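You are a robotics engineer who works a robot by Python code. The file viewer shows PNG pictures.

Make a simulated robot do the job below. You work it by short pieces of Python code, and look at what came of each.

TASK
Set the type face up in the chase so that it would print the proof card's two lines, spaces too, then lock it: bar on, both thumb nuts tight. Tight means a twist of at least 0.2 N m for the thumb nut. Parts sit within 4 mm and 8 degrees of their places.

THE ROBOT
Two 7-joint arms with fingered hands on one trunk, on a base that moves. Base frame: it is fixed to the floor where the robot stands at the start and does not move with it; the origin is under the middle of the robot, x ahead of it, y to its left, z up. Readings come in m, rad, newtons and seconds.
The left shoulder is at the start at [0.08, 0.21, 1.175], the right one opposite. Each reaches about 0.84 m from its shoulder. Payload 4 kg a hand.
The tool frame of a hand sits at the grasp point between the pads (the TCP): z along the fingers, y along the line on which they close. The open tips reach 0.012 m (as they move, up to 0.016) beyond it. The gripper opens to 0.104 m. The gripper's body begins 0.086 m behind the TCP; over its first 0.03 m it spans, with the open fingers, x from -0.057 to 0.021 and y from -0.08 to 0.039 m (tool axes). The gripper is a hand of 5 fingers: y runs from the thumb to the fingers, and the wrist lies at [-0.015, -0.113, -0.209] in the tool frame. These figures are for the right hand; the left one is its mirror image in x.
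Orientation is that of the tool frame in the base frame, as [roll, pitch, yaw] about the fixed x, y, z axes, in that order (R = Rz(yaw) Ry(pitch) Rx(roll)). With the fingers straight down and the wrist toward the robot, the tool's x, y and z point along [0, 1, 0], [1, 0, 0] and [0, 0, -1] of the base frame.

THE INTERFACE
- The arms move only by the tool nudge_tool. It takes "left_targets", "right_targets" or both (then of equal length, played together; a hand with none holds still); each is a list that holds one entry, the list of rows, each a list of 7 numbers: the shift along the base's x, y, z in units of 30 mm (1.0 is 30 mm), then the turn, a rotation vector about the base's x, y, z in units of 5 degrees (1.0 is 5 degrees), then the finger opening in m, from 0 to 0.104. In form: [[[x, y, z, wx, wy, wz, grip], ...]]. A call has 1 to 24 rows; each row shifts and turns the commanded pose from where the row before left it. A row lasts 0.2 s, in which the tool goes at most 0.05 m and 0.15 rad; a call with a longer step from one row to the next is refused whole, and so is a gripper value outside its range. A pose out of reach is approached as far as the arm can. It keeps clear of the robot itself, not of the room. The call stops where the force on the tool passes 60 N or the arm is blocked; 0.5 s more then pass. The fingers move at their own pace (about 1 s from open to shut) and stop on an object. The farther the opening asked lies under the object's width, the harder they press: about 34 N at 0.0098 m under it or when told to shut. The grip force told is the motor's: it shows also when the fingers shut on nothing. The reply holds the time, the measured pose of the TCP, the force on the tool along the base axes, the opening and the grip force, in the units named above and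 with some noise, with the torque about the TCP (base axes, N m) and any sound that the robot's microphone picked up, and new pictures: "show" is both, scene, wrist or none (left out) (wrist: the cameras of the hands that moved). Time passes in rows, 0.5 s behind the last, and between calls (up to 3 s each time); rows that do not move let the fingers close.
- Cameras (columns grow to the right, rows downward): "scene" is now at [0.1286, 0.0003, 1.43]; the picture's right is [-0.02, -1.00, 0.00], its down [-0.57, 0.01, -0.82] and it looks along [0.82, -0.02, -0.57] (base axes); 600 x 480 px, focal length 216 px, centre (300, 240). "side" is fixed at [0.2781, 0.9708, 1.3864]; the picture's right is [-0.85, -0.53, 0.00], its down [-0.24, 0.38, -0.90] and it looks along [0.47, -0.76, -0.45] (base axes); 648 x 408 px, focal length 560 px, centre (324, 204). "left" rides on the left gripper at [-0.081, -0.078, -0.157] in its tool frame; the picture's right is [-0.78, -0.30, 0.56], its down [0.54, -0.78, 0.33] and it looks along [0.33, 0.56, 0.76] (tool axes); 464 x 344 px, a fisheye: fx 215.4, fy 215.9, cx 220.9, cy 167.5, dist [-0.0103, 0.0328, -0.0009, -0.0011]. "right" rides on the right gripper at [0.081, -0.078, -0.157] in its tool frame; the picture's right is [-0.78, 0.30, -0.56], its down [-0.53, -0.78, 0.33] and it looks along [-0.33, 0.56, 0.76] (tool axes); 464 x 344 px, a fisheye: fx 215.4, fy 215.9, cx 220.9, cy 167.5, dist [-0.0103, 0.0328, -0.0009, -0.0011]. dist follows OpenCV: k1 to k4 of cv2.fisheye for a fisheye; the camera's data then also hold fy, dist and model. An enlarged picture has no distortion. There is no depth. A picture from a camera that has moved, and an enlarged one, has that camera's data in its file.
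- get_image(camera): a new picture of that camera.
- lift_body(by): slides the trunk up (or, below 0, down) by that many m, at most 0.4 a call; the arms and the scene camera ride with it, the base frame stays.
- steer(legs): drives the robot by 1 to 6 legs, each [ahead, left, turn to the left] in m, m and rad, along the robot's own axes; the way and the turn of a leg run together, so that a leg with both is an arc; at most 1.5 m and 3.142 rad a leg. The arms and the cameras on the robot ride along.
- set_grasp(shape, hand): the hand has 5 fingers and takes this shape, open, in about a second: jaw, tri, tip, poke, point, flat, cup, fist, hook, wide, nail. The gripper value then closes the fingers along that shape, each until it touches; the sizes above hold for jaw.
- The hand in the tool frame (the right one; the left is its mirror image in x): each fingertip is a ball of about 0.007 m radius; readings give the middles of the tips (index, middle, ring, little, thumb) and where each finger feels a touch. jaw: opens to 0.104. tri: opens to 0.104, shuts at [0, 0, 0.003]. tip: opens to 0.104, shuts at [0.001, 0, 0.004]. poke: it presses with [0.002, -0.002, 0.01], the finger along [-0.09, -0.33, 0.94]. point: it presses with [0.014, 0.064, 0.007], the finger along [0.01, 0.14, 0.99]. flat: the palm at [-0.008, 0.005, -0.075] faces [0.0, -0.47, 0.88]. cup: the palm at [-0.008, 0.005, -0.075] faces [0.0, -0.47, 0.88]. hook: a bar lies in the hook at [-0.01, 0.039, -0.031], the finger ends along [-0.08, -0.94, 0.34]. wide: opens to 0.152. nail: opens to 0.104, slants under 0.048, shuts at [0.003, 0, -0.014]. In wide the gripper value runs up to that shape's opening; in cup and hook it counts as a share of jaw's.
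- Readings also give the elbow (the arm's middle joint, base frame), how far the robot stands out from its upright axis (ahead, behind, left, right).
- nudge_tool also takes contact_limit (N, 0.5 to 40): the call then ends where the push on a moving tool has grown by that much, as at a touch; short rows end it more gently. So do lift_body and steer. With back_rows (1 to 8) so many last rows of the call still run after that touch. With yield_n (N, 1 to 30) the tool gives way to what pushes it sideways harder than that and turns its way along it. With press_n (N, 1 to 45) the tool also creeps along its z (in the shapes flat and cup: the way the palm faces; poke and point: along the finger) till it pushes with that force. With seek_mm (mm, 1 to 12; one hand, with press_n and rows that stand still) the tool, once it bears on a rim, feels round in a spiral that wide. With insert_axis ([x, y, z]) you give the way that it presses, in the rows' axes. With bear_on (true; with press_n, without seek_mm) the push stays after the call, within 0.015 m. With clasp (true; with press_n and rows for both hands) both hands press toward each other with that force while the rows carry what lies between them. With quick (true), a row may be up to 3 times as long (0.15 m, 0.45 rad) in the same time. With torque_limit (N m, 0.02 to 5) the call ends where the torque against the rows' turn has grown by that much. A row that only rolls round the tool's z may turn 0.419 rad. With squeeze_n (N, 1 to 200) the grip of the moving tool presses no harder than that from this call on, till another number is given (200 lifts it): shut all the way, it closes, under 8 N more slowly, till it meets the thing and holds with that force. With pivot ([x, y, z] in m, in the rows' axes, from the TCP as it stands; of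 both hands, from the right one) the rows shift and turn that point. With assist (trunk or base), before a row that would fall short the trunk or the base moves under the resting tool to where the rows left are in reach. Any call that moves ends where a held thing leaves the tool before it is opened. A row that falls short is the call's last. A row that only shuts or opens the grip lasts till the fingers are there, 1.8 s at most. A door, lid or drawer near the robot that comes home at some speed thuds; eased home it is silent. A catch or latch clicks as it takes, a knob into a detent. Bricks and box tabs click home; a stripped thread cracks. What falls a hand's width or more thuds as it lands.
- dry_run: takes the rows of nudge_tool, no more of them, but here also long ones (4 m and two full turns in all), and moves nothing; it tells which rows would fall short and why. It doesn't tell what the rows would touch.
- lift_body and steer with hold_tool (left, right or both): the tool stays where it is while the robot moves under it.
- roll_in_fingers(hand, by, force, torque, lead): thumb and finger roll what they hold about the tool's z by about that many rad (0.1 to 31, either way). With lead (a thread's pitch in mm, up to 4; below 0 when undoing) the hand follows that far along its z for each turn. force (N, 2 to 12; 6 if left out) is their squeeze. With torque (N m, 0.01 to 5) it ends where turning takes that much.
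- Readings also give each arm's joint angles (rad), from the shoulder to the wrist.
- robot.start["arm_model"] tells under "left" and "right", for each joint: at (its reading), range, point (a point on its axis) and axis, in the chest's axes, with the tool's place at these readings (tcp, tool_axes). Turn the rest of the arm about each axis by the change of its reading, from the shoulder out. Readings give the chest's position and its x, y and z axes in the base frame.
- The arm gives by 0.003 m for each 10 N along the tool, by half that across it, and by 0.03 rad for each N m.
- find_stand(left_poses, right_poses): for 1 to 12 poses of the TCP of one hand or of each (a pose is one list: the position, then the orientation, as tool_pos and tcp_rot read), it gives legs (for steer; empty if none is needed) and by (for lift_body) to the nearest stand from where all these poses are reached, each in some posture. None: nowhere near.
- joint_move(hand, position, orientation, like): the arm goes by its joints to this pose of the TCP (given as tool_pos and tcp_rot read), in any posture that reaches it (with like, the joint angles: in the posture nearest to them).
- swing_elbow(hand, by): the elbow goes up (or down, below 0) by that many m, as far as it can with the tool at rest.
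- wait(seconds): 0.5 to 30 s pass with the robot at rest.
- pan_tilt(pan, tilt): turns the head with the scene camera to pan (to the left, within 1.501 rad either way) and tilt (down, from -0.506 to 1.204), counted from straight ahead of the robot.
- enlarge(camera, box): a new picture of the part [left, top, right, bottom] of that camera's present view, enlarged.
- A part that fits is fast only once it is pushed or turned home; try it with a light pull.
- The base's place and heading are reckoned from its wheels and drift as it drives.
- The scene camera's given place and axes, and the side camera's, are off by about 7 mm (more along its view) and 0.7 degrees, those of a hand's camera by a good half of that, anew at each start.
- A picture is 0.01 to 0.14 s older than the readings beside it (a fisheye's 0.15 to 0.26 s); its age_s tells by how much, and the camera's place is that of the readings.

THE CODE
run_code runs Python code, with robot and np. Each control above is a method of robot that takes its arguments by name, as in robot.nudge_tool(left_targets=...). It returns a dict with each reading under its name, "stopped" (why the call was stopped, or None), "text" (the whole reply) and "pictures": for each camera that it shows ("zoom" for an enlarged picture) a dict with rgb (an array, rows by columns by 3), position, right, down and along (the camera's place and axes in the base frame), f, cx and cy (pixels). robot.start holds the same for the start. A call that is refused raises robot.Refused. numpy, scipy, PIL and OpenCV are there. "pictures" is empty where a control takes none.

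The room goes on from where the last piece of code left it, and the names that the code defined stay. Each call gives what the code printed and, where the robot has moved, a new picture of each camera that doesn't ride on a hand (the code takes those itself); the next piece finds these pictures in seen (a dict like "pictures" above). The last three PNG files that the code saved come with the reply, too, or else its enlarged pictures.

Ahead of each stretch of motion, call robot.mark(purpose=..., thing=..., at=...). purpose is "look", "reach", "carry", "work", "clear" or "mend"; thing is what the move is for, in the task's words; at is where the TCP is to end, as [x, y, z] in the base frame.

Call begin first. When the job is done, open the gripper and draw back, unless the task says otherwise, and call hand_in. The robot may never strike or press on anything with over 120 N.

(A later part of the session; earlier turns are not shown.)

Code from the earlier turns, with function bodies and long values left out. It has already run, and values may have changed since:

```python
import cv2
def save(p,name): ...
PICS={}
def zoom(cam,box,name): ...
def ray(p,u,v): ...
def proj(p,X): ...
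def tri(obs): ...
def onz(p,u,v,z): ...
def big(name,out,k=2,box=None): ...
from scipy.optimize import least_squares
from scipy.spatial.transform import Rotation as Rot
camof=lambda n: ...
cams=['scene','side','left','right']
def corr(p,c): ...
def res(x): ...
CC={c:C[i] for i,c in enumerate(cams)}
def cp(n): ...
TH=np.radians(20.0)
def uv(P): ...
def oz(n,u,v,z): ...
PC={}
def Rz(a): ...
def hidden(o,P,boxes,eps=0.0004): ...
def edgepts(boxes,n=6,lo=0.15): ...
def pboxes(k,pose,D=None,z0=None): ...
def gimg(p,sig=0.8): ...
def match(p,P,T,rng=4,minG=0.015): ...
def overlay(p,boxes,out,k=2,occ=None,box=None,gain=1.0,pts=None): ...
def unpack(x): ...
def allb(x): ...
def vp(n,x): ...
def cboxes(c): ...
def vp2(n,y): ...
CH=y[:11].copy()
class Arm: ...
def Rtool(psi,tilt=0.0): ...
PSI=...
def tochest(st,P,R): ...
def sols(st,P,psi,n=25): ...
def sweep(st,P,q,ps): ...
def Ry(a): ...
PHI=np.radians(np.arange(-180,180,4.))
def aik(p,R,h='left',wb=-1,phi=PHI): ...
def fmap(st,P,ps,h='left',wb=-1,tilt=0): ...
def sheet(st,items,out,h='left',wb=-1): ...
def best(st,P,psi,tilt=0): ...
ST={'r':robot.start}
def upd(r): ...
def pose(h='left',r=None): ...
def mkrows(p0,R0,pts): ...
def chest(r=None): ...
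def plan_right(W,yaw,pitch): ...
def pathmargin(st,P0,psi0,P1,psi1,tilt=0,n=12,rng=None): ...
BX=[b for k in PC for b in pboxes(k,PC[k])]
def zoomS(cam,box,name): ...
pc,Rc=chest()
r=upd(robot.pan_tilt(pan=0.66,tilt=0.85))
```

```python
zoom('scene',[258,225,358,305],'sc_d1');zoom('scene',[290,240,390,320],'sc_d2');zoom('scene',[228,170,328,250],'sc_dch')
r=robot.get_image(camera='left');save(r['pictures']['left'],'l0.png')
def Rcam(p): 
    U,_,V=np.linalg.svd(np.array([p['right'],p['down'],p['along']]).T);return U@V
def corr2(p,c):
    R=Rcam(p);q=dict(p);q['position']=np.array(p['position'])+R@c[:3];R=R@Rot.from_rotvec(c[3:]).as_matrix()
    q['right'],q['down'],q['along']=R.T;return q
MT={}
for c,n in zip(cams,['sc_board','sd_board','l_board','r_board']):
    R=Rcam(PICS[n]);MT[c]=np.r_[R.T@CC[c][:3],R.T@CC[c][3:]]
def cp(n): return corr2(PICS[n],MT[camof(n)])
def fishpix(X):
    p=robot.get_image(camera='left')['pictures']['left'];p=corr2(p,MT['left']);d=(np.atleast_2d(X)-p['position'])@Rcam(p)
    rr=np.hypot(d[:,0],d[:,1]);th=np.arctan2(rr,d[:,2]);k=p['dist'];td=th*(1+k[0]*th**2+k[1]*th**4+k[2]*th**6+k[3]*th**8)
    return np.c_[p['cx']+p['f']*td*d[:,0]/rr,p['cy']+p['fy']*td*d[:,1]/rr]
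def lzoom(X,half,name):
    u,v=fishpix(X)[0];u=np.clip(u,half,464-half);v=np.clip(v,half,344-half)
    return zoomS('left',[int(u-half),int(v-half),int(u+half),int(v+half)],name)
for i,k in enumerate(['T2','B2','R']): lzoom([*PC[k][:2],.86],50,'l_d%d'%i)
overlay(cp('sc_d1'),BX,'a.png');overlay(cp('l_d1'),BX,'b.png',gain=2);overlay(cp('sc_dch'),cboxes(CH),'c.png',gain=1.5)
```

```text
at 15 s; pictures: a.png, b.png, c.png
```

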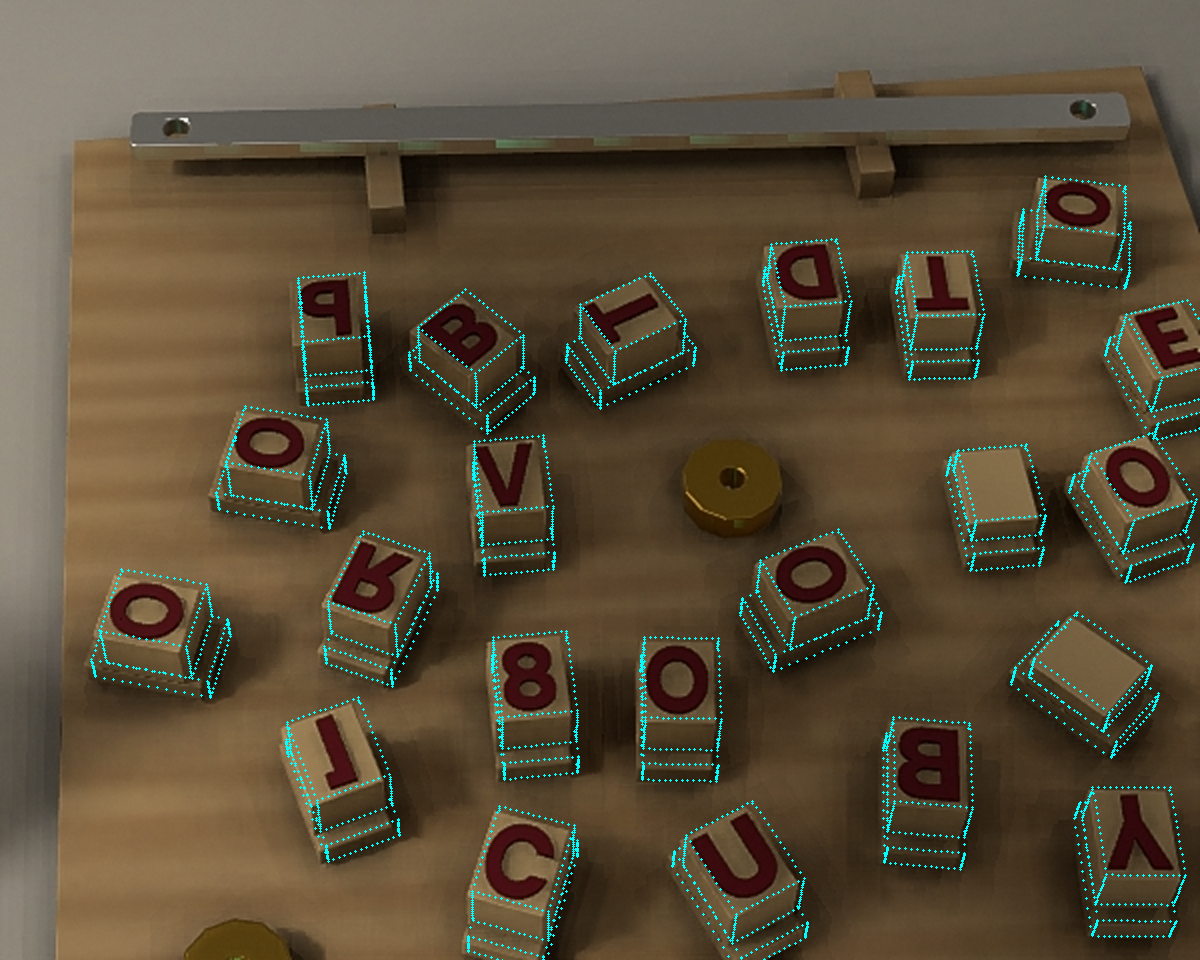

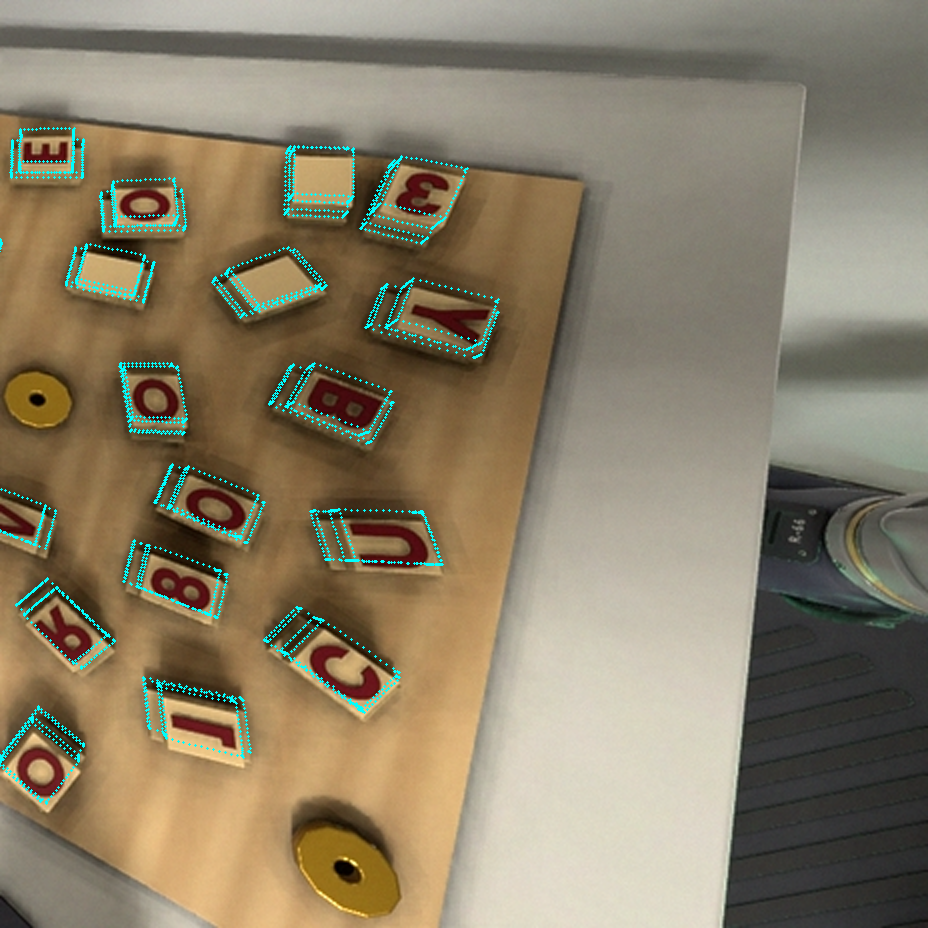

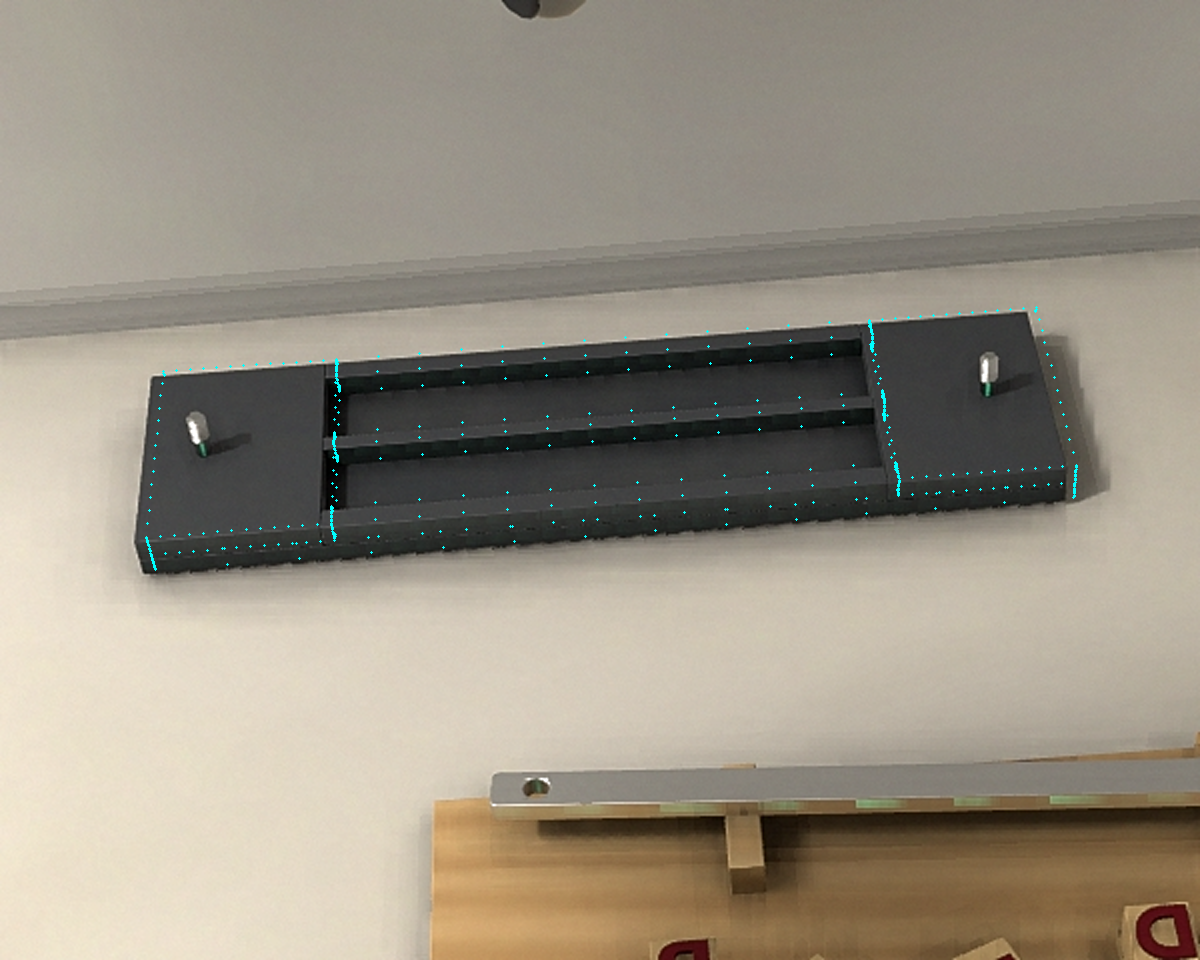

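```python
import time
def lboxes(k):
    B=pboxes(k,(0,0,0),z0=0.0)
    B[0]=(np.array([0,0,0.0046]),np.eye(3),np.array([.015,.009,.0034]))
    return B
LP={c:edgepts(lboxes(c),n=5) for c in('S','L')}
def coarse(p,P,T,R=10):
    g,red=gimg(p);q=proj(p,P);t=proj(p,P+1e-4*T)-q;t/=np.linalg.norm(t,axis=1)[:,None]+1e-12;n=np.stack([-t[:,1],t[:,0]],1)
    ins=(q[:,0]>R)&(q[:,1]>R)&(q[:,0]<g.shape[1]-R-1)&(q[:,1]<g.shape[0]-R-1);q=q[ins];n=n[ins]
    if len(q)<8:return np.zeros(2)
    gy,gx=np.gradient(g);gx=gx*(red<.06);gy=gy*(red<.06);best=(-1,0,0);qi=np.floor(q).astype(int)
    for dx in range(-R,R+1):
        for dy in range(-R,R+1):
            s=np.minimum(np.abs(gx[qi[:,1]+dy,qi[:,0]+dx]*n[:,0]+gy[qi[:,1]+dy,qi[:,0]+dx]*n[:,1]),0.06).sum()
            if s>best[0]:best=(s,dx,dy)
    return np.array(best[1:],float)
def shifted(p,s):
    q=dict(p);q['cx']=p['cx']+s[0];q['cy']=p['cy']+s[1];return q
# views: name -> dict(group, pieces on the board, chase?)
VW={}
def addview(n,g,pcs=None,ch=False): VW[n]=dict(g=g,pcs=list(PC) if pcs is None else list(pcs),ch=ch)
for n in('sd_b1','sd_b2','sd_b3','sd_b4'):addview(n,'side')
for n in('sd_c1','sd_c2'):addview(n,'side',[],True)
addview('sc_board','s0');addview('sc_chase','s0',[],True);addview('sc_b2','s1');addview('sc_d1','s3');addview('sc_d2','s3');addview('sc_dch','s3',[],True)
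addview('l_board','l0');addview('l_chase','l0',[],True);addview('l_b2','l1',None,True)
for n in('l_c1a','l_c1b','l_c1c'):addview(n,'l2')
for n in('l_d0','l_d1','l_d2'):addview(n,'l3')
addview('r_board','r0');addview('r_chase','r0',[],True)
GD={};ZB=[0.8457,1.0]
def vcam(n): return corr2(PICS[n],MT[camof(n)]+GD.get(VW[n]['g'],0))
def bundle(rngs=(3,2.5,2),init=(),names=None,verbose=True):
    global CH
    names=names or list(VW);G=sorted({VW[n]['g'] for n in names});K=list(PC)
    for g in G:GD.setdefault(g,np.zeros(6))
    PL=np.vstack([LP['S' if k[0]=='S' else 'L'][0] for k in K]);TL=np.vstack([LP['S' if k[0]=='S' else 'L'][1] for k in K]);ix=np.repeat(np.arange(len(K)),len(PL)//len(K))
    x=np.r_[np.concatenate([MT[c] for c in cams]),np.concatenate([GD[g] for g in G]),np.concatenate([PC[k] for k in K]),ZB,CH]
    i1=24;i2=i1+6*len(G);i3=i2+3*len(K);i4=i3+2
    def wp(x):
        Q=x[i2:i3].reshape(-1,3)[ix];c,s=np.cos(Q[:,2]),np.sin(Q[:,2]);L=PL*x[i3+1]
        return np.c_[Q[:,0]+c*L[:,0]-s*L[:,1],Q[:,1]+s*L[:,0]+c*L[:,1],x[i3]+L[:,2]],np.c_[c*TL[:,0]-s*TL[:,1],s*TL[:,0]+c*TL[:,1],TL[:,2]]
    def cam(n,x):
        i=cams.index(camof(n));j=G.index(VW[n]['g']);return corr2(PICS[n],x[6*i:6*i+6]+x[i1+6*j:i1+6*j+6])
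    sig=np.r_[np.concatenate([np.r_[[.007,.007,.01],[.012]*3]*s for s in(1,1,.55,.55)]),np.tile([.0004]*3+[.0012]*3,len(G))]
    for it,rng in enumerate(rngs):
        P,T=wp(x);Bc=cboxes(x[i4:]);Pc,Tc=edgepts(Bc,n=16,lo=.08);M=[]
        Q=x[i2:i3].reshape(-1,3)
        for n in names:
            p=cam(n,x);v=VW[n];B=[b for k,q in zip(K,Q) if k in v['pcs'] for b in pboxes(k,q,z0=x[i3])]+(Bc if v['ch'] else [])
            PP=np.vstack([P,Pc]);TT=np.vstack([T,Tc])
            sel=np.r_[np.isin(ix,[K.index(k) for k in v['pcs']]),np.full(len(Pc),v['ch'])]&((PP-p['position'])@p['along']>0.03)
            q=proj(p,PP);H_,W_=p['rgb'].shape[:2];sel&=(q[:,0]>0)&(q[:,1]>0)&(q[:,0]<W_)&(q[:,1]<H_)
            i=np.where(sel)[0];i=i[~hidden(p['position'],PP[i],B)]
            if 'mask' in v: i=i[v['mask'](p,PP[i])]
            if len(i)<5:continue
            if it==0 and n in init:
                s=coarse(p,PP[i],TT[i],12);p=shifted(p,s)
                if verbose:print(n,s,end=';')
            mmpx=np.median((PP[i]-p['position'])@p['along'])/p['f']*1000
            q,nn,ok,w=match(p,PP[i],TT[i],rng*max(1,.5/mmpx),0.02)
            M.append((n,i[ok],q[ok],nn[ok],w[ok]*min(1,mmpx/.45)))
        def f(x):
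            PP=np.vstack([wp(x)[0],edgepts(cboxes(x[i4:]),n=16,lo=.08)[0]])
            return np.concatenate([((proj(cam(n,x),PP[i])-q)*nn).sum(1)*w for n,i,q,nn,w in M])
        r0=f(x);J=np.zeros((len(r0),len(x)))
        for j in range(len(x)):
            y=x.copy();y[j]+=1e-5;J[:,j]=(f(y)-r0)/1e-5
        Pr=np.r_[1/sig,np.full(len(x)-i2,3.)];Pr[i3+1]=1/.004;r0p=np.r_[x[:i2],np.zeros(len(x)-i2)];r0p[i3+1]=x[i3+1]-1
        dx=np.zeros(len(x))
        for _ in range(6):
            rr=r0+J@dx;w=1/np.sqrt(1+(rr/.4)**2)/1.2**2 if _ else np.ones(len(rr))/1.2**2
            A=J.T@(J*w[:,None])+np.diag(Pr**2);dx=-np.linalg.solve(A,J.T@(w*r0)+Pr**2*r0p)
        x=x+dx
        if verbose:print('\n rms',round(np.sqrt(np.mean(f(x)**2)),3),len(r0),end='')
    for i,c in enumerate(cams):MT[c]=x[6*i:6*i+6]
    for j,g in enumerate(G):GD[g]=x[i1+6*j:i1+6*j+6]
    for k,q in zip(K,x[i2:i3].reshape(-1,3)):PC[k]=q
    ZB[:]=x[i3:i4];CH=x[i4:].copy();sd=np.sqrt(np.diag(np.linalg.inv(A)))
    if verbose:
        print();
        for i,c in enumerate(cams):print(c,np.round(MT[c]*1000,1),np.round(sd[6*i:6*i+6]*1000,1))
        for g in G:print(g,np.round(GD[g]*1000,1))
        print('ZB',ZB,sd[i3:i4],'CH',np.round(CH*1000,2))
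t0=time.time();bundle((3,3,2.5,2),init=list(VW));print(time.time()-t0)
```

```text
sd_b1 [1. 0.];sd_b2 [1. 0.];sd_b3 [ 1. -2.];sd_b4 [1. 0.];sd_c1 [ 3. -1.];sd_c2 [2. 1.];sc_board [0. 0.];sc_chase [0. 1.];sc_b2 [2. 1.];sc_d1 [-3.  2.];sc_d2 [-3.  2.];sc_dch [-5.  3.];l_board [0. 0.];l_chase [0. 1.];l_b2 [ 1. -1.];l_c1a [-2.  9.];l_c1b [0. 6.];l_c1c [0. 7.];l_d0 [0. 6.];l_d1 [0. 4.];l_d2 [1. 6.];r_board [0. 1.];r_chase [0. 1.];
 rms 0.787 26966
 rms 0.757 26842
 rms 0.641 26919
 rms 0.523 26957
scene [-8.1  1.1 -7.4 -1.  -5.5 -0.9] [1.2 1.8 1.8 0.8 1.3 1.2]
side [ 1.7  4.3 12.4  2.3 -6.9  2.7] [2.  1.7 2.6 1.2 1.8 1.4]
left [-2.2 -3.1  2.4 -3.1 -7.7 -1.5] [2.1 1.2 1.7 1.2 1.  1.3]
right [ -3.5  -4.8   2.2   0.6  -2.7 -10.2] [1.3 1.5 2.  1.6 1.6 1.7]
l0 [-0.3 -0.1 -0.1 -1.4 -0.6 -1.8]
l1 [-0.4  0.3 -0.4 -0.5 -1.2 -1. ]
l2 [ 1.  -0.3  1.3  1.5  0.7  1.2]
l3 [-0.3  0.1 -0.7  0.4  0.8  1.5]
r0 [-0.  -0.1  0.   0.  -0.1 -0.3]
s0 [-0.1  0.2  0.  -0.2 -1.5 -0.5]
s1 [ 0.1  0.1  0.3 -0.3 -1.5 -1.3]
s3 [ 0.1 -0.3 -0.4  0.5  2.9  1.8]
side [ 0.   0.   0.   0.  -0.1  0. ]
ZB [np.float64(0.8479130155689851), np.float64(0.9967389796807687)] [0.00195481 0.0016857 ] CH [957.1  335.2  361.08 857.52 299.65  83.81 182.79  30.73   5.95   7.39
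  13.88]
14.126533269882202
at 15 s; pictures: none, as the robot has not moved
```

```python
def yawtilt(R,near):
    y=np.arctan2(R[1,1],R[0,1]);y=near+(y-near+np.pi)%(2*np.pi)-np.pi
    M=Rtool(y).T@R;return y,np.arctan2(M[0,2],M[2,2])
ST['yaw']=yawtilt(pose()[1],0)[0]
def curyaw():
    ST['yaw'],tl=yawtilt(pose()[1],ST['yaw']);return ST['yaw'],tl
def prof(n,a=3,b=3):
    v=np.minimum(np.minimum(np.arange(1,n+1)/a,np.arange(n,0,-1)/b),1);return np.cumsum(v)/v.sum()
def arc(p0,R0,y0,t0,p1,y1,t1,g0,g1,up0=0.0,up1=0.0,vmax=0.04,wmax=0.135,side=None,ydel=(0.0,1.0),gdel=(0,.6)):
    p0=np.array(p0);p1=np.array(p1);z=np.array([0,0,1.]);sd=np.zeros(3) if side is None else np.array(side)
    Cp=[p0,p0+z*up0,p0+z*up0+sd+(p1-p0)*.15,p1+z*up1+sd-(p1-p0)*.15,p1+z*up1,p1]
    from math import comb
    s=np.linspace(0,1,401);B=sum(np.outer(comb(5,i)*s**i*(1-s)**(5-i),Cp[i]) for i in range(6))
    ar=np.r_[0,np.cumsum(np.linalg.norm(np.diff(B,axis=0),axis=1))];fr=ar/max(ar[-1],1e-9)
    e=np.clip((s-ydel[0])/(ydel[1]-ydel[0]),0,1);e=e*e*(3-2*e)
    Y=y0+(y1-y0)*e;TL=t0+(t1-t0)*e
    cost=np.r_[0,np.cumsum(np.maximum(np.diff(ar)/vmax,np.hypot(np.diff(Y),np.diff(TL))/wmax))]
    n=int(np.ceil(cost[-1]+2));ss=np.interp(prof(n)*cost[-1],cost,s)
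    dR=Rot.from_matrix(R0@Rtool(y0,t0).T).as_rotvec()
    return [(np.array([np.interp(a,s,B[:,j]) for j in range(3)]),Rot.from_rotvec(dR*(1-a)).as_matrix()@Rtool(np.interp(a,s,Y),np.interp(a,s,TL)),g0+(g1-g0)*np.clip((a-gdel[0])/(gdel[1]-gdel[0]),0,1)) for a in ss]
def dry(pts,start=None):
    p0,R0=start or pose();k=int(np.ceil(len(pts)/24));q=pts[::-1][::k][::-1]
    d=robot.dry_run(left_targets=[mkrows(p0,R0,q)]);return d['text'].split('\n')[0]+' (%d of %d rows)'%(len(q),len(pts))
def pyaw(k): 
    y=TH+np.radians(PSI[k]);return y+(PC[k][2]-y+np.pi/2)%np.pi-np.pi/2
def phi_now():
    pc,Rc=chest();p,R=pose();o=aik(Rc.T@(p-pc),Rc.T@R);e=Rc.T@(np.array(ST['r']['left_elbow'])-pc);return np.degrees(PHI[np.linalg.norm(o[2]-e,axis=1).argmin()]) if o else None
p0,R0=pose();y0,t0=curyaw()
print(phi_now())
for k in PSI:
    pts=arc(p0,R0,y0,t0,[*PC[k][:2],0.92],pyaw(k),np.radians(-10 if k=='T1' else 0),0.104,0.034,up1=0.03)
    print(k,round(np.degrees(pyaw(k)-TH)),dry(pts))
```

```text
44.0
B1 -140 every row is in reach (15 of 15 rows)
T1 -246 every row is in reach (15 of 29 rows)
T2 -184 every row is in reach (21 of 21 rows)
O1 -105 every row is in reach (11 of 11 rows)
E -170 every row is in reach (19 of 19 rows)
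O5 -107 every row is in reach (11 of 11 rows)
O3 -72 every row is in reach (10 of 10 rows)
S1 -1 every row is in reach (10 of 10 rows)
O2 -166 every row is in reach (18 of 18 rows)
S2 -138 every row is in reach (15 of 15 rows)
S3 -83 every row is in reach (12 of 12 rows)
3 -98 every row is in reach (12 of 12 rows)
R -207 every row is in reach (24 of 24 rows)
O4 -7 every row is in reach (10 of 10 rows)
B2 -11 every row is in reach (11 of 11 rows)
Y -187 every row is in reach (21 of 21 rows)
O6 -107 every row is in reach (11 of 11 rows)
1 -164 every row is in reach (18 of 18 rows)
C -202 every row is in reach (23 of 23 rows)
U 23 every row is in reach (11 of 11 rows)
at 15 s; pictures: scene, side
```

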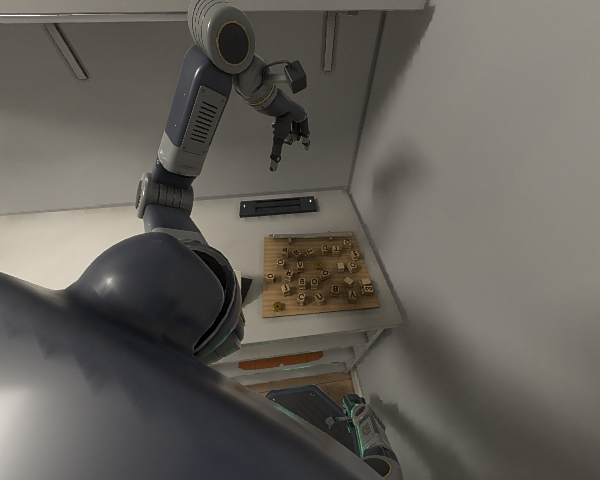

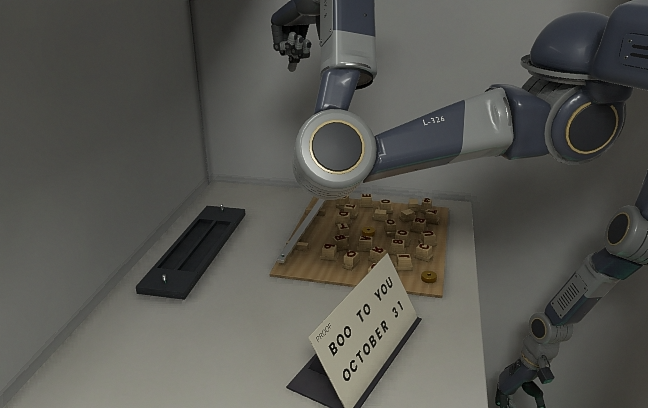

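```python
LOG=[]
def run(pts,start=None,**kw):
    p0,R0=start or pose();rows=mkrows(p0,R0,pts)
    k=int(np.ceil(len(rows)/24));m=int(np.ceil(len(rows)/k))
    for i in range(0,len(rows),m):
        r=upd(robot.nudge_tool(left_targets=[rows[i:i+m]],**kw));LOG.append(r)
        if r['stopped']:print('STOPPED',r['stopped']);break
        for ln in r['text'].split('\n'):
            if any(w in ln for w in('short','sound','heard')):print('!!',ln)
    ST['yaw']=yawtilt(pose()[1],ST['yaw']+sum(np.radians(a[5]*5) for a in rows[:i+m]))[0];ST['aim']=pts[-1]
    return r
def status(tag=''):
    r=ST['r'];p,R=pose();a=ST['aim']
    print(tag,'t',r['t'],'pos',uv(p),'err mm',np.round((p-a[0])*1000,1),'rot',np.round(np.degrees(Rot.from_matrix(R@a[1].T).as_rotvec()),2),'F',r['left_wrist_force'],'w',r['left_gripper_width'],r['left_gripper_force'],'phi',phi_now())
p0,R0=pose();y0,t0=curyaw();k='B2';tg=np.array([*PC[k][:2],0.905])
pts=arc(p0,R0,y0,t0,tg,pyaw(k),0,0.104,0.032,up1=0.05,vmax=0.035)
robot.mark(purpose='reach',thing='type B',at=[*PC[k][:2],0.868])
r=run(pts);status();print(r['text'])
r=robot.get_image(camera='left');save(r['pictures']['left'],'l0.png')
```

```text
t 17.9 pos [ 0.6181 -0.1586  0.9061] err mm [-0.7 -1.1  1.1] rot [ 0.03  0.16 -0.18] F [0.1, 0.0, 0.4] w 0.0321 0.0 phi 100.0
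t: 17.9
left_tool_pos: [0.6351, 0.0624, 0.9061]
left_tcp_rot: [-3.139, -0.001, 1.721]
left_wrist_force: [0.1, 0.0, 0.4]
left_moment: [-0.04, -0.01, -0.02]
left_gripper_width: 0.0321
left_gripper_force: 0.0
left_shape: tip
left_fingertips: [[0.0005, 0.0224, 0.0043], [0.0091, -0.0037, -0.0474], [0.0251, -0.0076, -0.0549], [0.0362, -0.0093, -0.0623], [0.0001, -0.0243, 0.0031]]
left_joint angles: [0.618, 1.585, -1.868, 2.234, 0.883, -1.726, 2.224]
left_elbow: [0.6706, 0.3113, 1.1853]
right_tool_pos: [0.3911, -0.0785, 0.3829]
right_tcp_rot: [-2.706, 0.001, 1.852]
right_wrist_force: [-0.2, -0.4, 0.6]
right_moment: [0.04, 0.0, 0.0]
right_gripper_width: 0.0439
right_gripper_force: 0.1
right_shape: jaw
right_fingertips: [[0.0053, 0.0294, 0.003], [-0.0103, 0.0288, 0.0038], [-0.0263, 0.0304, -0.0002], [-0.0418, 0.0314, -0.0126], [-0.0005, -0.0292, 0.0034]]
right_joint angles: [-1.319, 0.344, 2.014, 0.374, -0.485, -0.213, -0.946]
right_elbow: [0.2623, -0.0595, 0.8961]
left joints allow a turn about the tool's z of: [0.698, -0.873]
trunk travel left (down, up): [-0.55, 0.29]
robot x, y, heading: [0.2228, 0.0704, -0.417]
stands out: [0.426, 0.27, 0.469, 0.288]
chest position: [0.225, 0.0711, 1.1756]
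chest axes: [[0.9144, -0.4049, -0.0018], [0.4049, 0.9144, -0.0008], [0.002, 0.0, 1.0]]
head pan, tilt: [0.66, 0.848]
at 18 s; pictures: scene, side, l0.png
```

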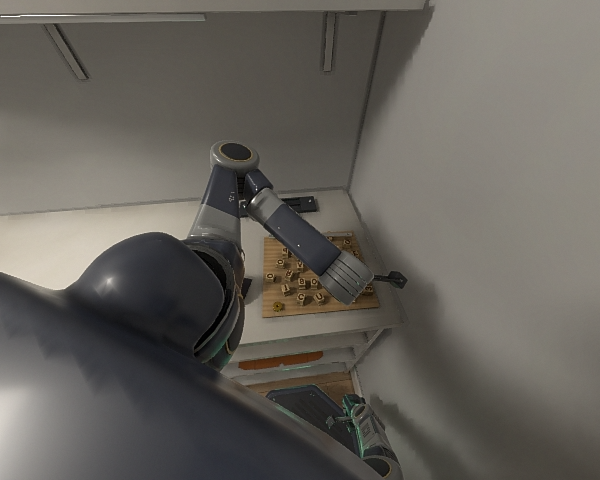

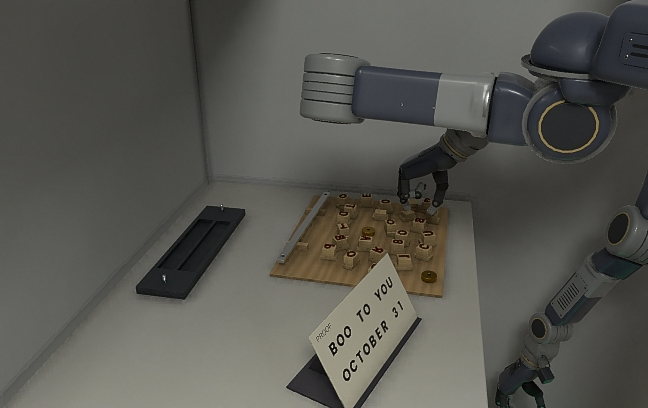

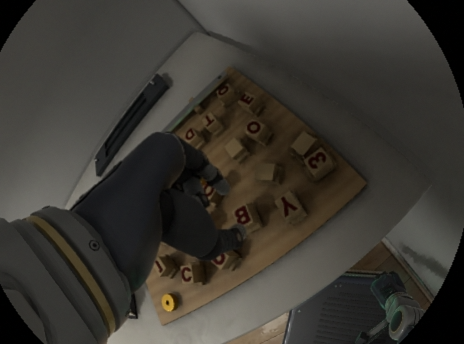

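```python
zoomS('left',[195,165,285,255],'l_e0');zoomS('left',[235,115,345,225],'l_e1');zoomS('left',[195,70,285,160],'l_e2');zoomS('left',[90,65,190,175],'l_e3');zoomS('side',[365,180,473,248],'sd_e')
def tips(r=None):
    r=r or ST['r'];p,R=pose('left',r);return p+np.array(r['left_fingertips'])[[0,4]]@R.T
def allB(ks=None): return [b for k in (PC if ks is None else ks) for b in pboxes(k,PC[k],z0=ZB[0])]
overlay(cp('l_e0'),allB(),'a.png',gain=2,pts=tips());overlay(cp('sd_e'),[],'b.png',gain=1.7,pts=tips());overlay(cp('l_e1'),allB(),'c.png',gain=2)
```

```text
at 18 s; pictures: a.png, b.png, c.png
```

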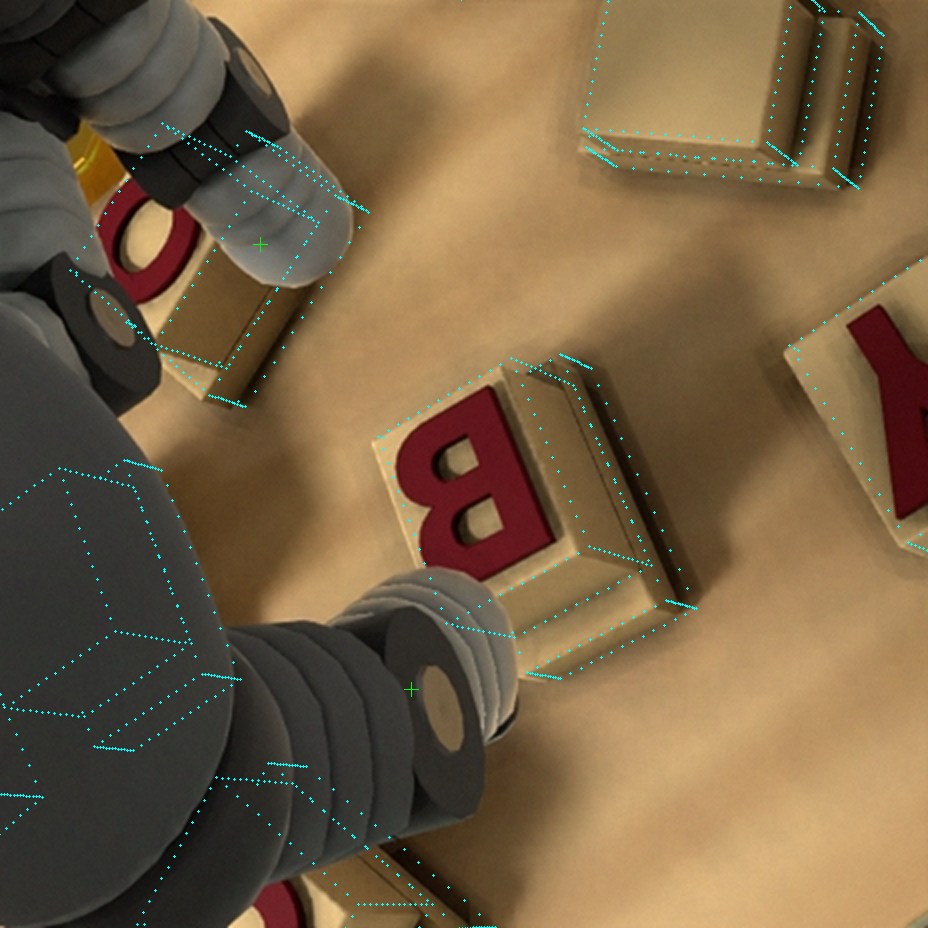

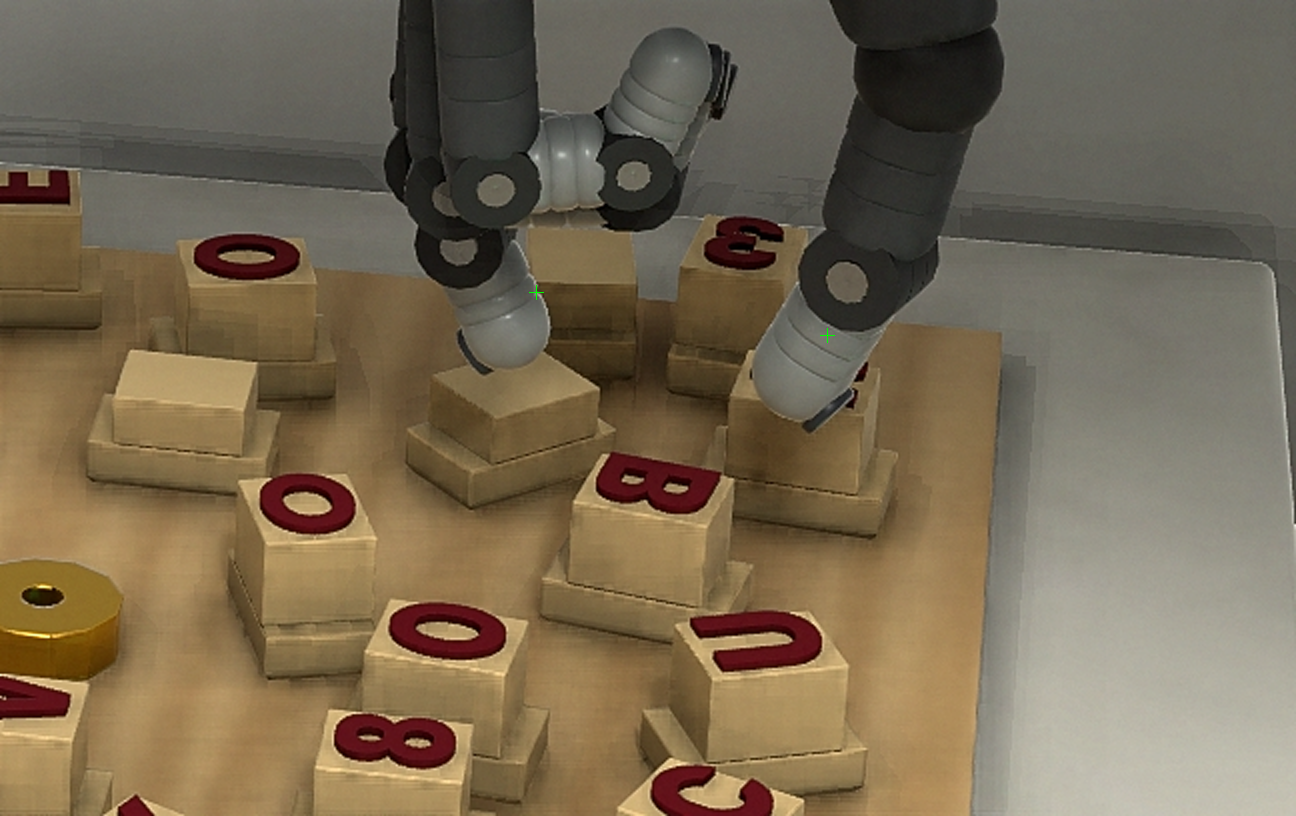

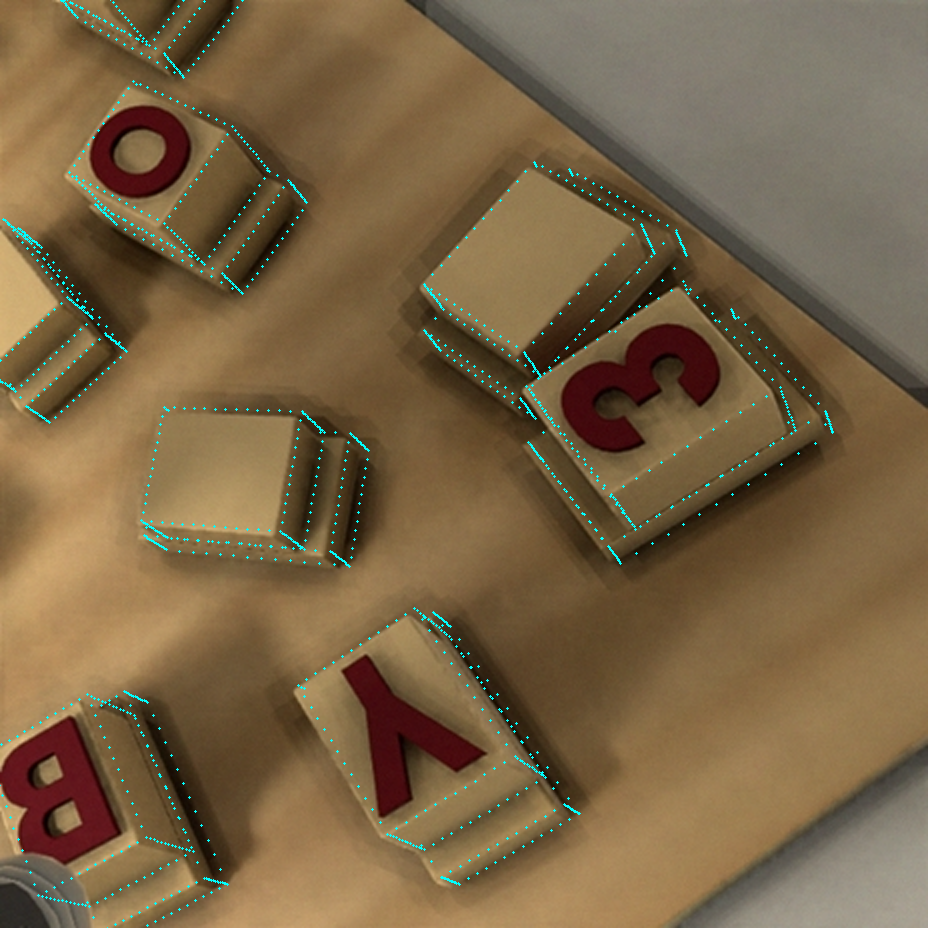

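```python
def ballfit(n,sil,dist,r=None):
    p=PICS[n];D=np.array([ray(p,u/2,v/2)[1] for u,v in sil]);c0=D.mean(0)
    q0=proj(p,p['position']+c0)
    def f(x):
        d=ray(p,x[0],x[1])[1];return np.r_[np.linalg.norm(np.cross(D,d),axis=1)*dist*1000-x[2],(x[2]-(r or 7))*0.3]
    return f
def ball(n,sil,c,X):
    s=least_squares(ballfit(n,sil,np.linalg.norm(X-PICS[n]['position'])),[c[0]/2,c[1]/2,7]);print(n,np.round(s.x*[2,2,1],1),np.round(s.fun,2));return s.x[:2]
tp=tips()
TIPO=[]
TIPO.append(('l_e0','l4',tp[0],ball('l_e0',[(345,195),(353,225),(348,255),(330,277),(300,287),(270,283)],(292,225),tp[0])))
TIPO.append(('sd_e','side',tp[0],ball('sd_e',[(547,305),(550,330),(541,353),(520,367),(500,368)],(506,327),tp[0])))
TIPO.append(('sd_e','side',tp[1],ball('sd_e',[(757,350),(753,375),(761,401),(780,416),(802,421)],(800,373),tp[1])))
print(np.round((tri([(cp('l_e0'),*TIPO[0][3]),(cp('sd_e'),*TIPO[1][3])])[0]-tp[0])@pose()[1]*1000,1),tri([(cp('l_e0'),*TIPO[0][3]),(cp('sd_e'),*TIPO[1][3])])[1])
big('l_e0','a.png',4,(60,40,220,170));big('sd_e','b.png',4,(200,100,480,230))
zoomS('left',[170,140,240,210],'l_e4');overlay(cp('l_e4'),[],'c.png',gain=2.2,pts=pose()[0]+np.array(ST['r']['left_fingertips'])@pose()[1].T)
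```

```text
l_e0 [293.2 226.8   6.2] [-0.01 -0.11  0.05  0.1  -0.07 -0.04 -0.25]
sd_e [506.4 324.5   7.1] [ 0.07 -0.12  0.05  0.06 -0.04  0.03]
sd_e [800.9 372.7   7.6] [ 0.11 -0.14  0.06 -0.01  0.04  0.18]
[-0.6  4.3  7.1] [0.4 0.4]
at 18 s; pictures: b.png, l_e4.png, c.png
```

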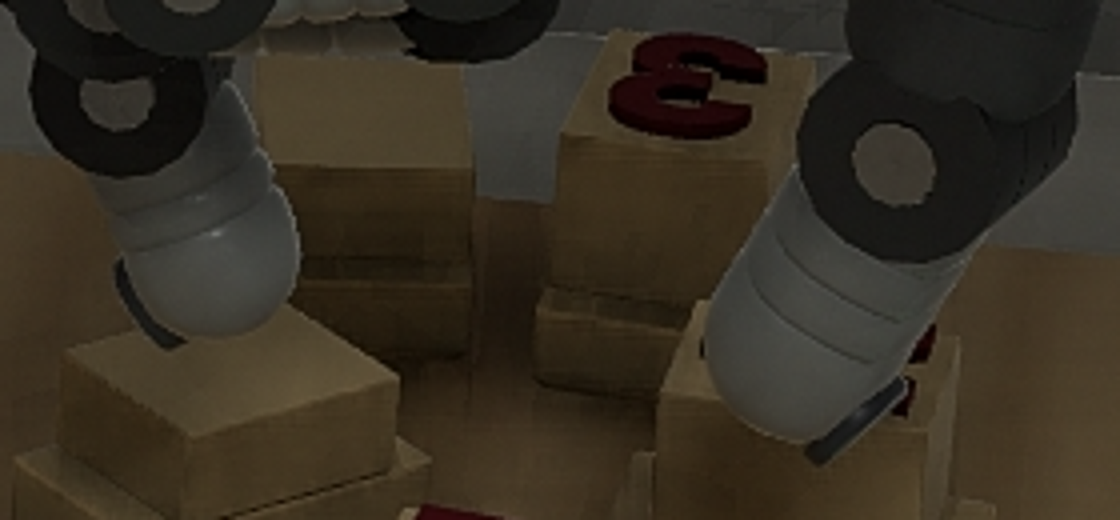

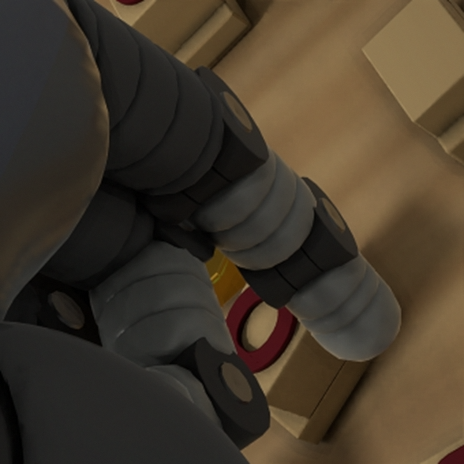

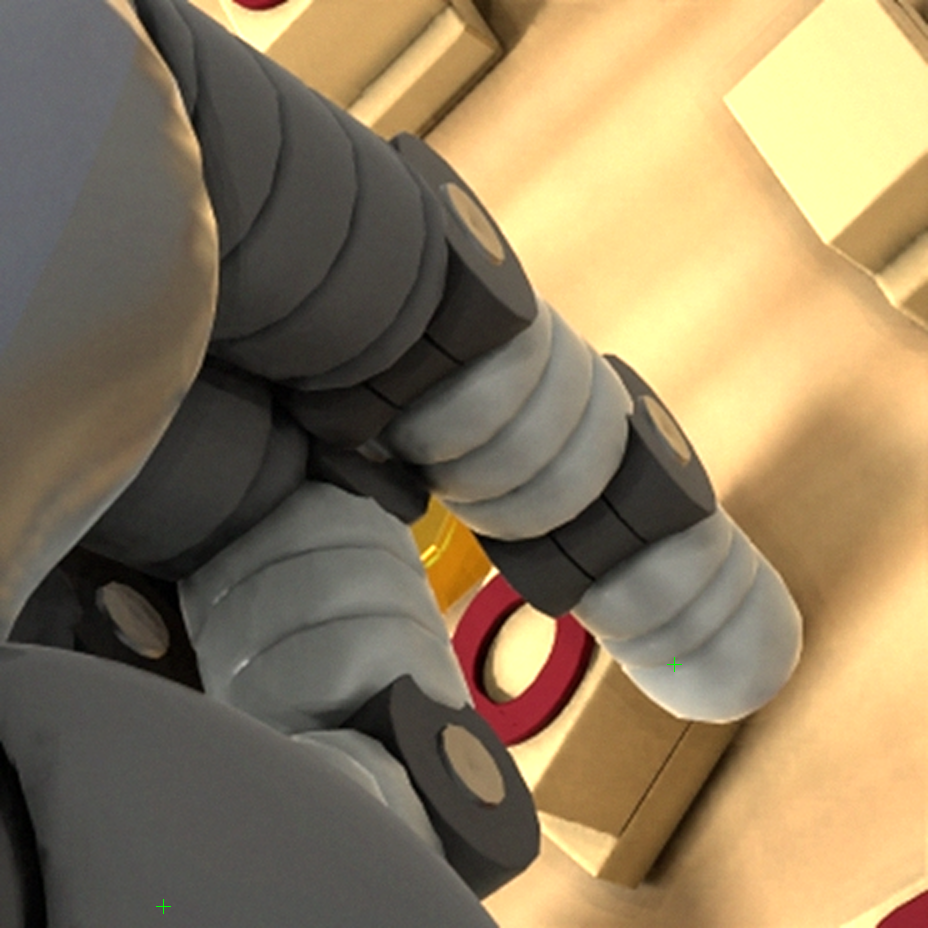

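```python
from matplotlib.path import Path as MPath
HANDPOLY=np.array([(0,215),(77,205),(108,172),(149,130),(176,129),(207,147),(233,183),(233,197),(217,203),(220,223),(246,223),(249,247),(223,259),(200,265),(166,249),(143,293),(123,332),(118,344),(0,344)],float)
def tofish(p,P):
    d=(P-p['position'])@Rcam(p);rr=np.hypot(d[:,0],d[:,1]);th=np.arctan2(rr,d[:,2]);td=th*(1-0.0103*th**2+0.0328*th**4-.0009*th**6-.0011*th**8)
    return np.c_[220.9+215.4*td*d[:,0]/rr,167.5+215.9*td*d[:,1]/rr]
def handmask(p,P):
    q=tofish(p,P);return np.array([cv2.pointPolygonTest(HANDPOLY.astype(np.float32),(float(a),float(b)),False)<0 for a,b in q],bool)
```

```text
Traceback (most recent call last):
  File "code35", line 2, in <module>
    from matplotlib.path import Path as MPath
ModuleNotFoundError: No module named 'matplotlib'
at 18 s; pictures: none, as the robot has not moved
```

```python
HANDPOLY=np.array([(0,215),(77,205),(108,172),(149,130),(176,129),(207,147),(233,183),(233,197),(217,203),(220,223),(246,223),(249,247),(223,259),(200,265),(166,249),(143,293),(123,332),(118,344),(0,344)],np.float32)
def tofish(p,P):
    d=(P-p['position'])@Rcam(p);rr=np.hypot(d[:,0],d[:,1]);th=np.arctan2(rr,d[:,2]);td=th*(1-0.0103*th**2+0.0328*th**4-.0009*th**6-.0011*th**8)
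    return np.c_[220.9+215.4*td*d[:,0]/rr,167.5+215.9*td*d[:,1]/rr]
def handmask(p,P):
    q=tofish(p,P);return np.array([cv2.pointPolygonTest(HANDPOLY,(float(a),float(b)),False)<0 for a,b in q],bool)
LOOSE={'s0','s1','l0','l1','l2','r0'}
TIPW=0.0007
def bundle(rngs=(3,2.5,2),init=(),names=None,verbose=True):
    global CH
    names=names or list(VW);G=sorted({VW[n]['g'] for n in names});K=list(PC)
    for g in G:GD.setdefault(g,np.zeros(6))
    PL=np.vstack([LP['S' if k[0]=='S' else 'L'][0] for k in K]);TL=np.vstack([LP['S' if k[0]=='S' else 'L'][1] for k in K]);ix=np.repeat(np.arange(len(K)),len(PL)//len(K))
    x=np.r_[np.concatenate([MT[c] for c in cams]),np.concatenate([GD[g] for g in G]),np.concatenate([PC[k] for k in K]),ZB,CH]
    i1=24;i2=i1+6*len(G);i3=i2+3*len(K);i4=i3+2
    def wp(x):
        Q=x[i2:i3].reshape(-1,3)[ix];c,s=np.cos(Q[:,2]),np.sin(Q[:,2]);L=PL*x[i3+1]
        return np.c_[Q[:,0]+c*L[:,0]-s*L[:,1],Q[:,1]+s*L[:,0]+c*L[:,1],x[i3]+L[:,2]],np.c_[c*TL[:,0]-s*TL[:,1],s*TL[:,0]+c*TL[:,1],TL[:,2]]
    def cam(n,x,g=None):
        i=cams.index(camof(n));j=G.index(g or VW[n]['g']);return corr2(PICS[n],x[6*i:6*i+6]+x[i1+6*j:i1+6*j+6])
    sig=np.r_[np.concatenate([np.r_[[.007,.007,.01],[.012]*3]*s for s in(1,1,.55,.55)]),np.concatenate([np.array([.0003]*3+[.0012]*3)*(6 if g in LOOSE else 1) for g in G])]
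    for it,rng in enumerate(rngs):
        P,T=wp(x);Bc=cboxes(x[i4:]);Pc,Tc=edgepts(Bc,n=16,lo=.08);M=[]
        Q=x[i2:i3].reshape(-1,3)
        for n in names:
            p=cam(n,x);v=VW[n];B=[b for k,q in zip(K,Q) if k in v['pcs'] for b in pboxes(k,q,z0=x[i3])]+(Bc if v['ch'] else [])+v.get('occ',[])
            PP=np.vstack([P,Pc]);TT=np.vstack([T,Tc])
            sel=np.r_[np.isin(ix,[K.index(k) for k in v['pcs']]),np.full(len(Pc),v['ch'])]&((PP-p['position'])@p['along']>0.03)
            q=proj(p,PP);H_,W_=p['rgb'].shape[:2];sel&=(q[:,0]>0)&(q[:,1]>0)&(q[:,0]<W_)&(q[:,1]<H_)
            i=np.where(sel)[0];i=i[~hidden(p['position'],PP[i],B)]
            if n[0]=='l' and len(i): i=i[handmask(p,PP[i])]
            if len(i)<5:continue
            if it==0 and n in init:
                s=coarse(p,PP[i],TT[i],12);p=shifted(p,s)
                if verbose:print(n,s,end=';')
            mmpx=np.median((PP[i]-p['position'])@p['along'])/p['f']*1000
            q,nn,ok,w=match(p,PP[i],TT[i],rng*max(1,.35/mmpx),0.02)
            M.append((n,i[ok],q[ok],nn[ok],w[ok]*min(1,mmpx/.3)))
        def f(x):
            PP=np.vstack([wp(x)[0],edgepts(cboxes(x[i4:]),n=16,lo=.08)[0]])
            return np.concatenate([((proj(cam(n,x),PP[i])-q)*nn).sum(1)*w for n,i,q,nn,w in M]+[(proj(cam(n,x,g),X)-q)*((X-PICS[n]['position'])@PICS[n]['along'])/PICS[n]['f']/TIPW for n,g,X,q in TIPO])
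        r0=f(x);J=np.zeros((len(r0),len(x)));nt=2*len(TIPO)
        for j in range(len(x)):
            y=x.copy();y[j]+=1e-5;J[:,j]=(f(y)-r0)/1e-5
        Pr=np.r_[1/sig,np.full(len(x)-i2,3.)];Pr[i3+1]=1/.004;r0p=np.r_[x[:i2],np.zeros(len(x)-i2)];r0p[i3+1]=x[i3+1]-1
        dx=np.zeros(len(x))
        for _ in range(6):
            rr=r0+J@dx;w=1/np.sqrt(1+(rr/.4)**2)/1.5**2 if _ else np.ones(len(rr))/1.5**2;w[-nt:]=1
            A=J.T@(J*w[:,None])+np.diag(Pr**2);dx=-np.linalg.solve(A,J.T@(w*r0)+Pr**2*r0p)
        x=x+dx
    if verbose:print('\n rms',round(np.sqrt(np.mean(f(x)**2)),3),len(r0),'tips mm',np.round(f(x)[-nt:]*TIPW*1000,1))
    for i,c in enumerate(cams):MT[c]=x[6*i:6*i+6]
    for j,g in enumerate(G):GD[g]=x[i1+6*j:i1+6*j+6]
    for k,q in zip(K,x[i2:i3].reshape(-1,3)):PC[k]=q
    ZB[:]=x[i3:i4];CH=x[i4:].copy();sd=np.sqrt(np.diag(np.linalg.inv(A)))
    if verbose:
        for i,c in enumerate(cams[:3]):print(c,np.round(MT[c]*1000,1),np.round(sd[6*i:6*i+6]*1000,1))
        print({g:np.round(GD[g]*1000,1).tolist() for g in G if g not in LOOSE})
        print('ZB',np.round(ZB,4),np.round(sd[i3:i4],4),'CH',np.round(CH*1000,2))
for n in('l_e0','l_e1','l_e2'):addview(n,'l4')
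addview('l_e3','l4',[],True)
old=PC['B2'].copy()
bundle((3,3,2.5,2),init=['l_e0','l_e1','l_e2','l_e3']);print(PC['B2']-old)
overlay(vcam('l_e0'),allB(),'a.png',gain=2,pts=tips());overlay(cp('sd_e'),allB(),'b.png',gain=1.7,pts=tips());overlay(vcam('l_e3'),cboxes(CH),'c.png',gain=2)
```

```text
l_e0 [-5.  4.];l_e1 [-3.  2.];l_e2 [-4.  3.];l_e3 [-3.  1.];
 rms 0.534 28671 tips mm [-0.6  0.4  0.7  0.3 -0.1 -0.5]
scene [ -9.9  -1.6 -15.   -1.2  -1.3   2.4] [1.1 0.7 1.  1.3 1.8 1.8]
side [ 3.  -1.5  8.6  2.1 -4.9  3.4] [2.  0.6 1.6 1.2 2.1 1.5]
left [-5.2 -2.3 -5.  -1.3 -4.7  1. ] [0.7 0.6 0.7 1.6 1.1 1.6]
{'l3': [0.0, -0.1, -0.3, 0.4, 1.1, -0.7], 'l4': [-0.1, 0.2, 0.3, -0.3, -1.0, 0.9], 's3': [-0.0, 0.0, -0.1, -0.0, 0.2, 0.2], 'side': [0.0, -0.0, 0.0, 0.0, -0.0, 0.0]}
ZB [0.8553 0.9951] [0.0005 0.0013] CH [953.09 334.57 358.63 864.83 299.38  83.6  182.45  30.7    5.9    7.44
  14.01]
[-0.00418968  0.00050663 -0.00684743]
at 18 s; pictures: a.png, b.png, c.png
```

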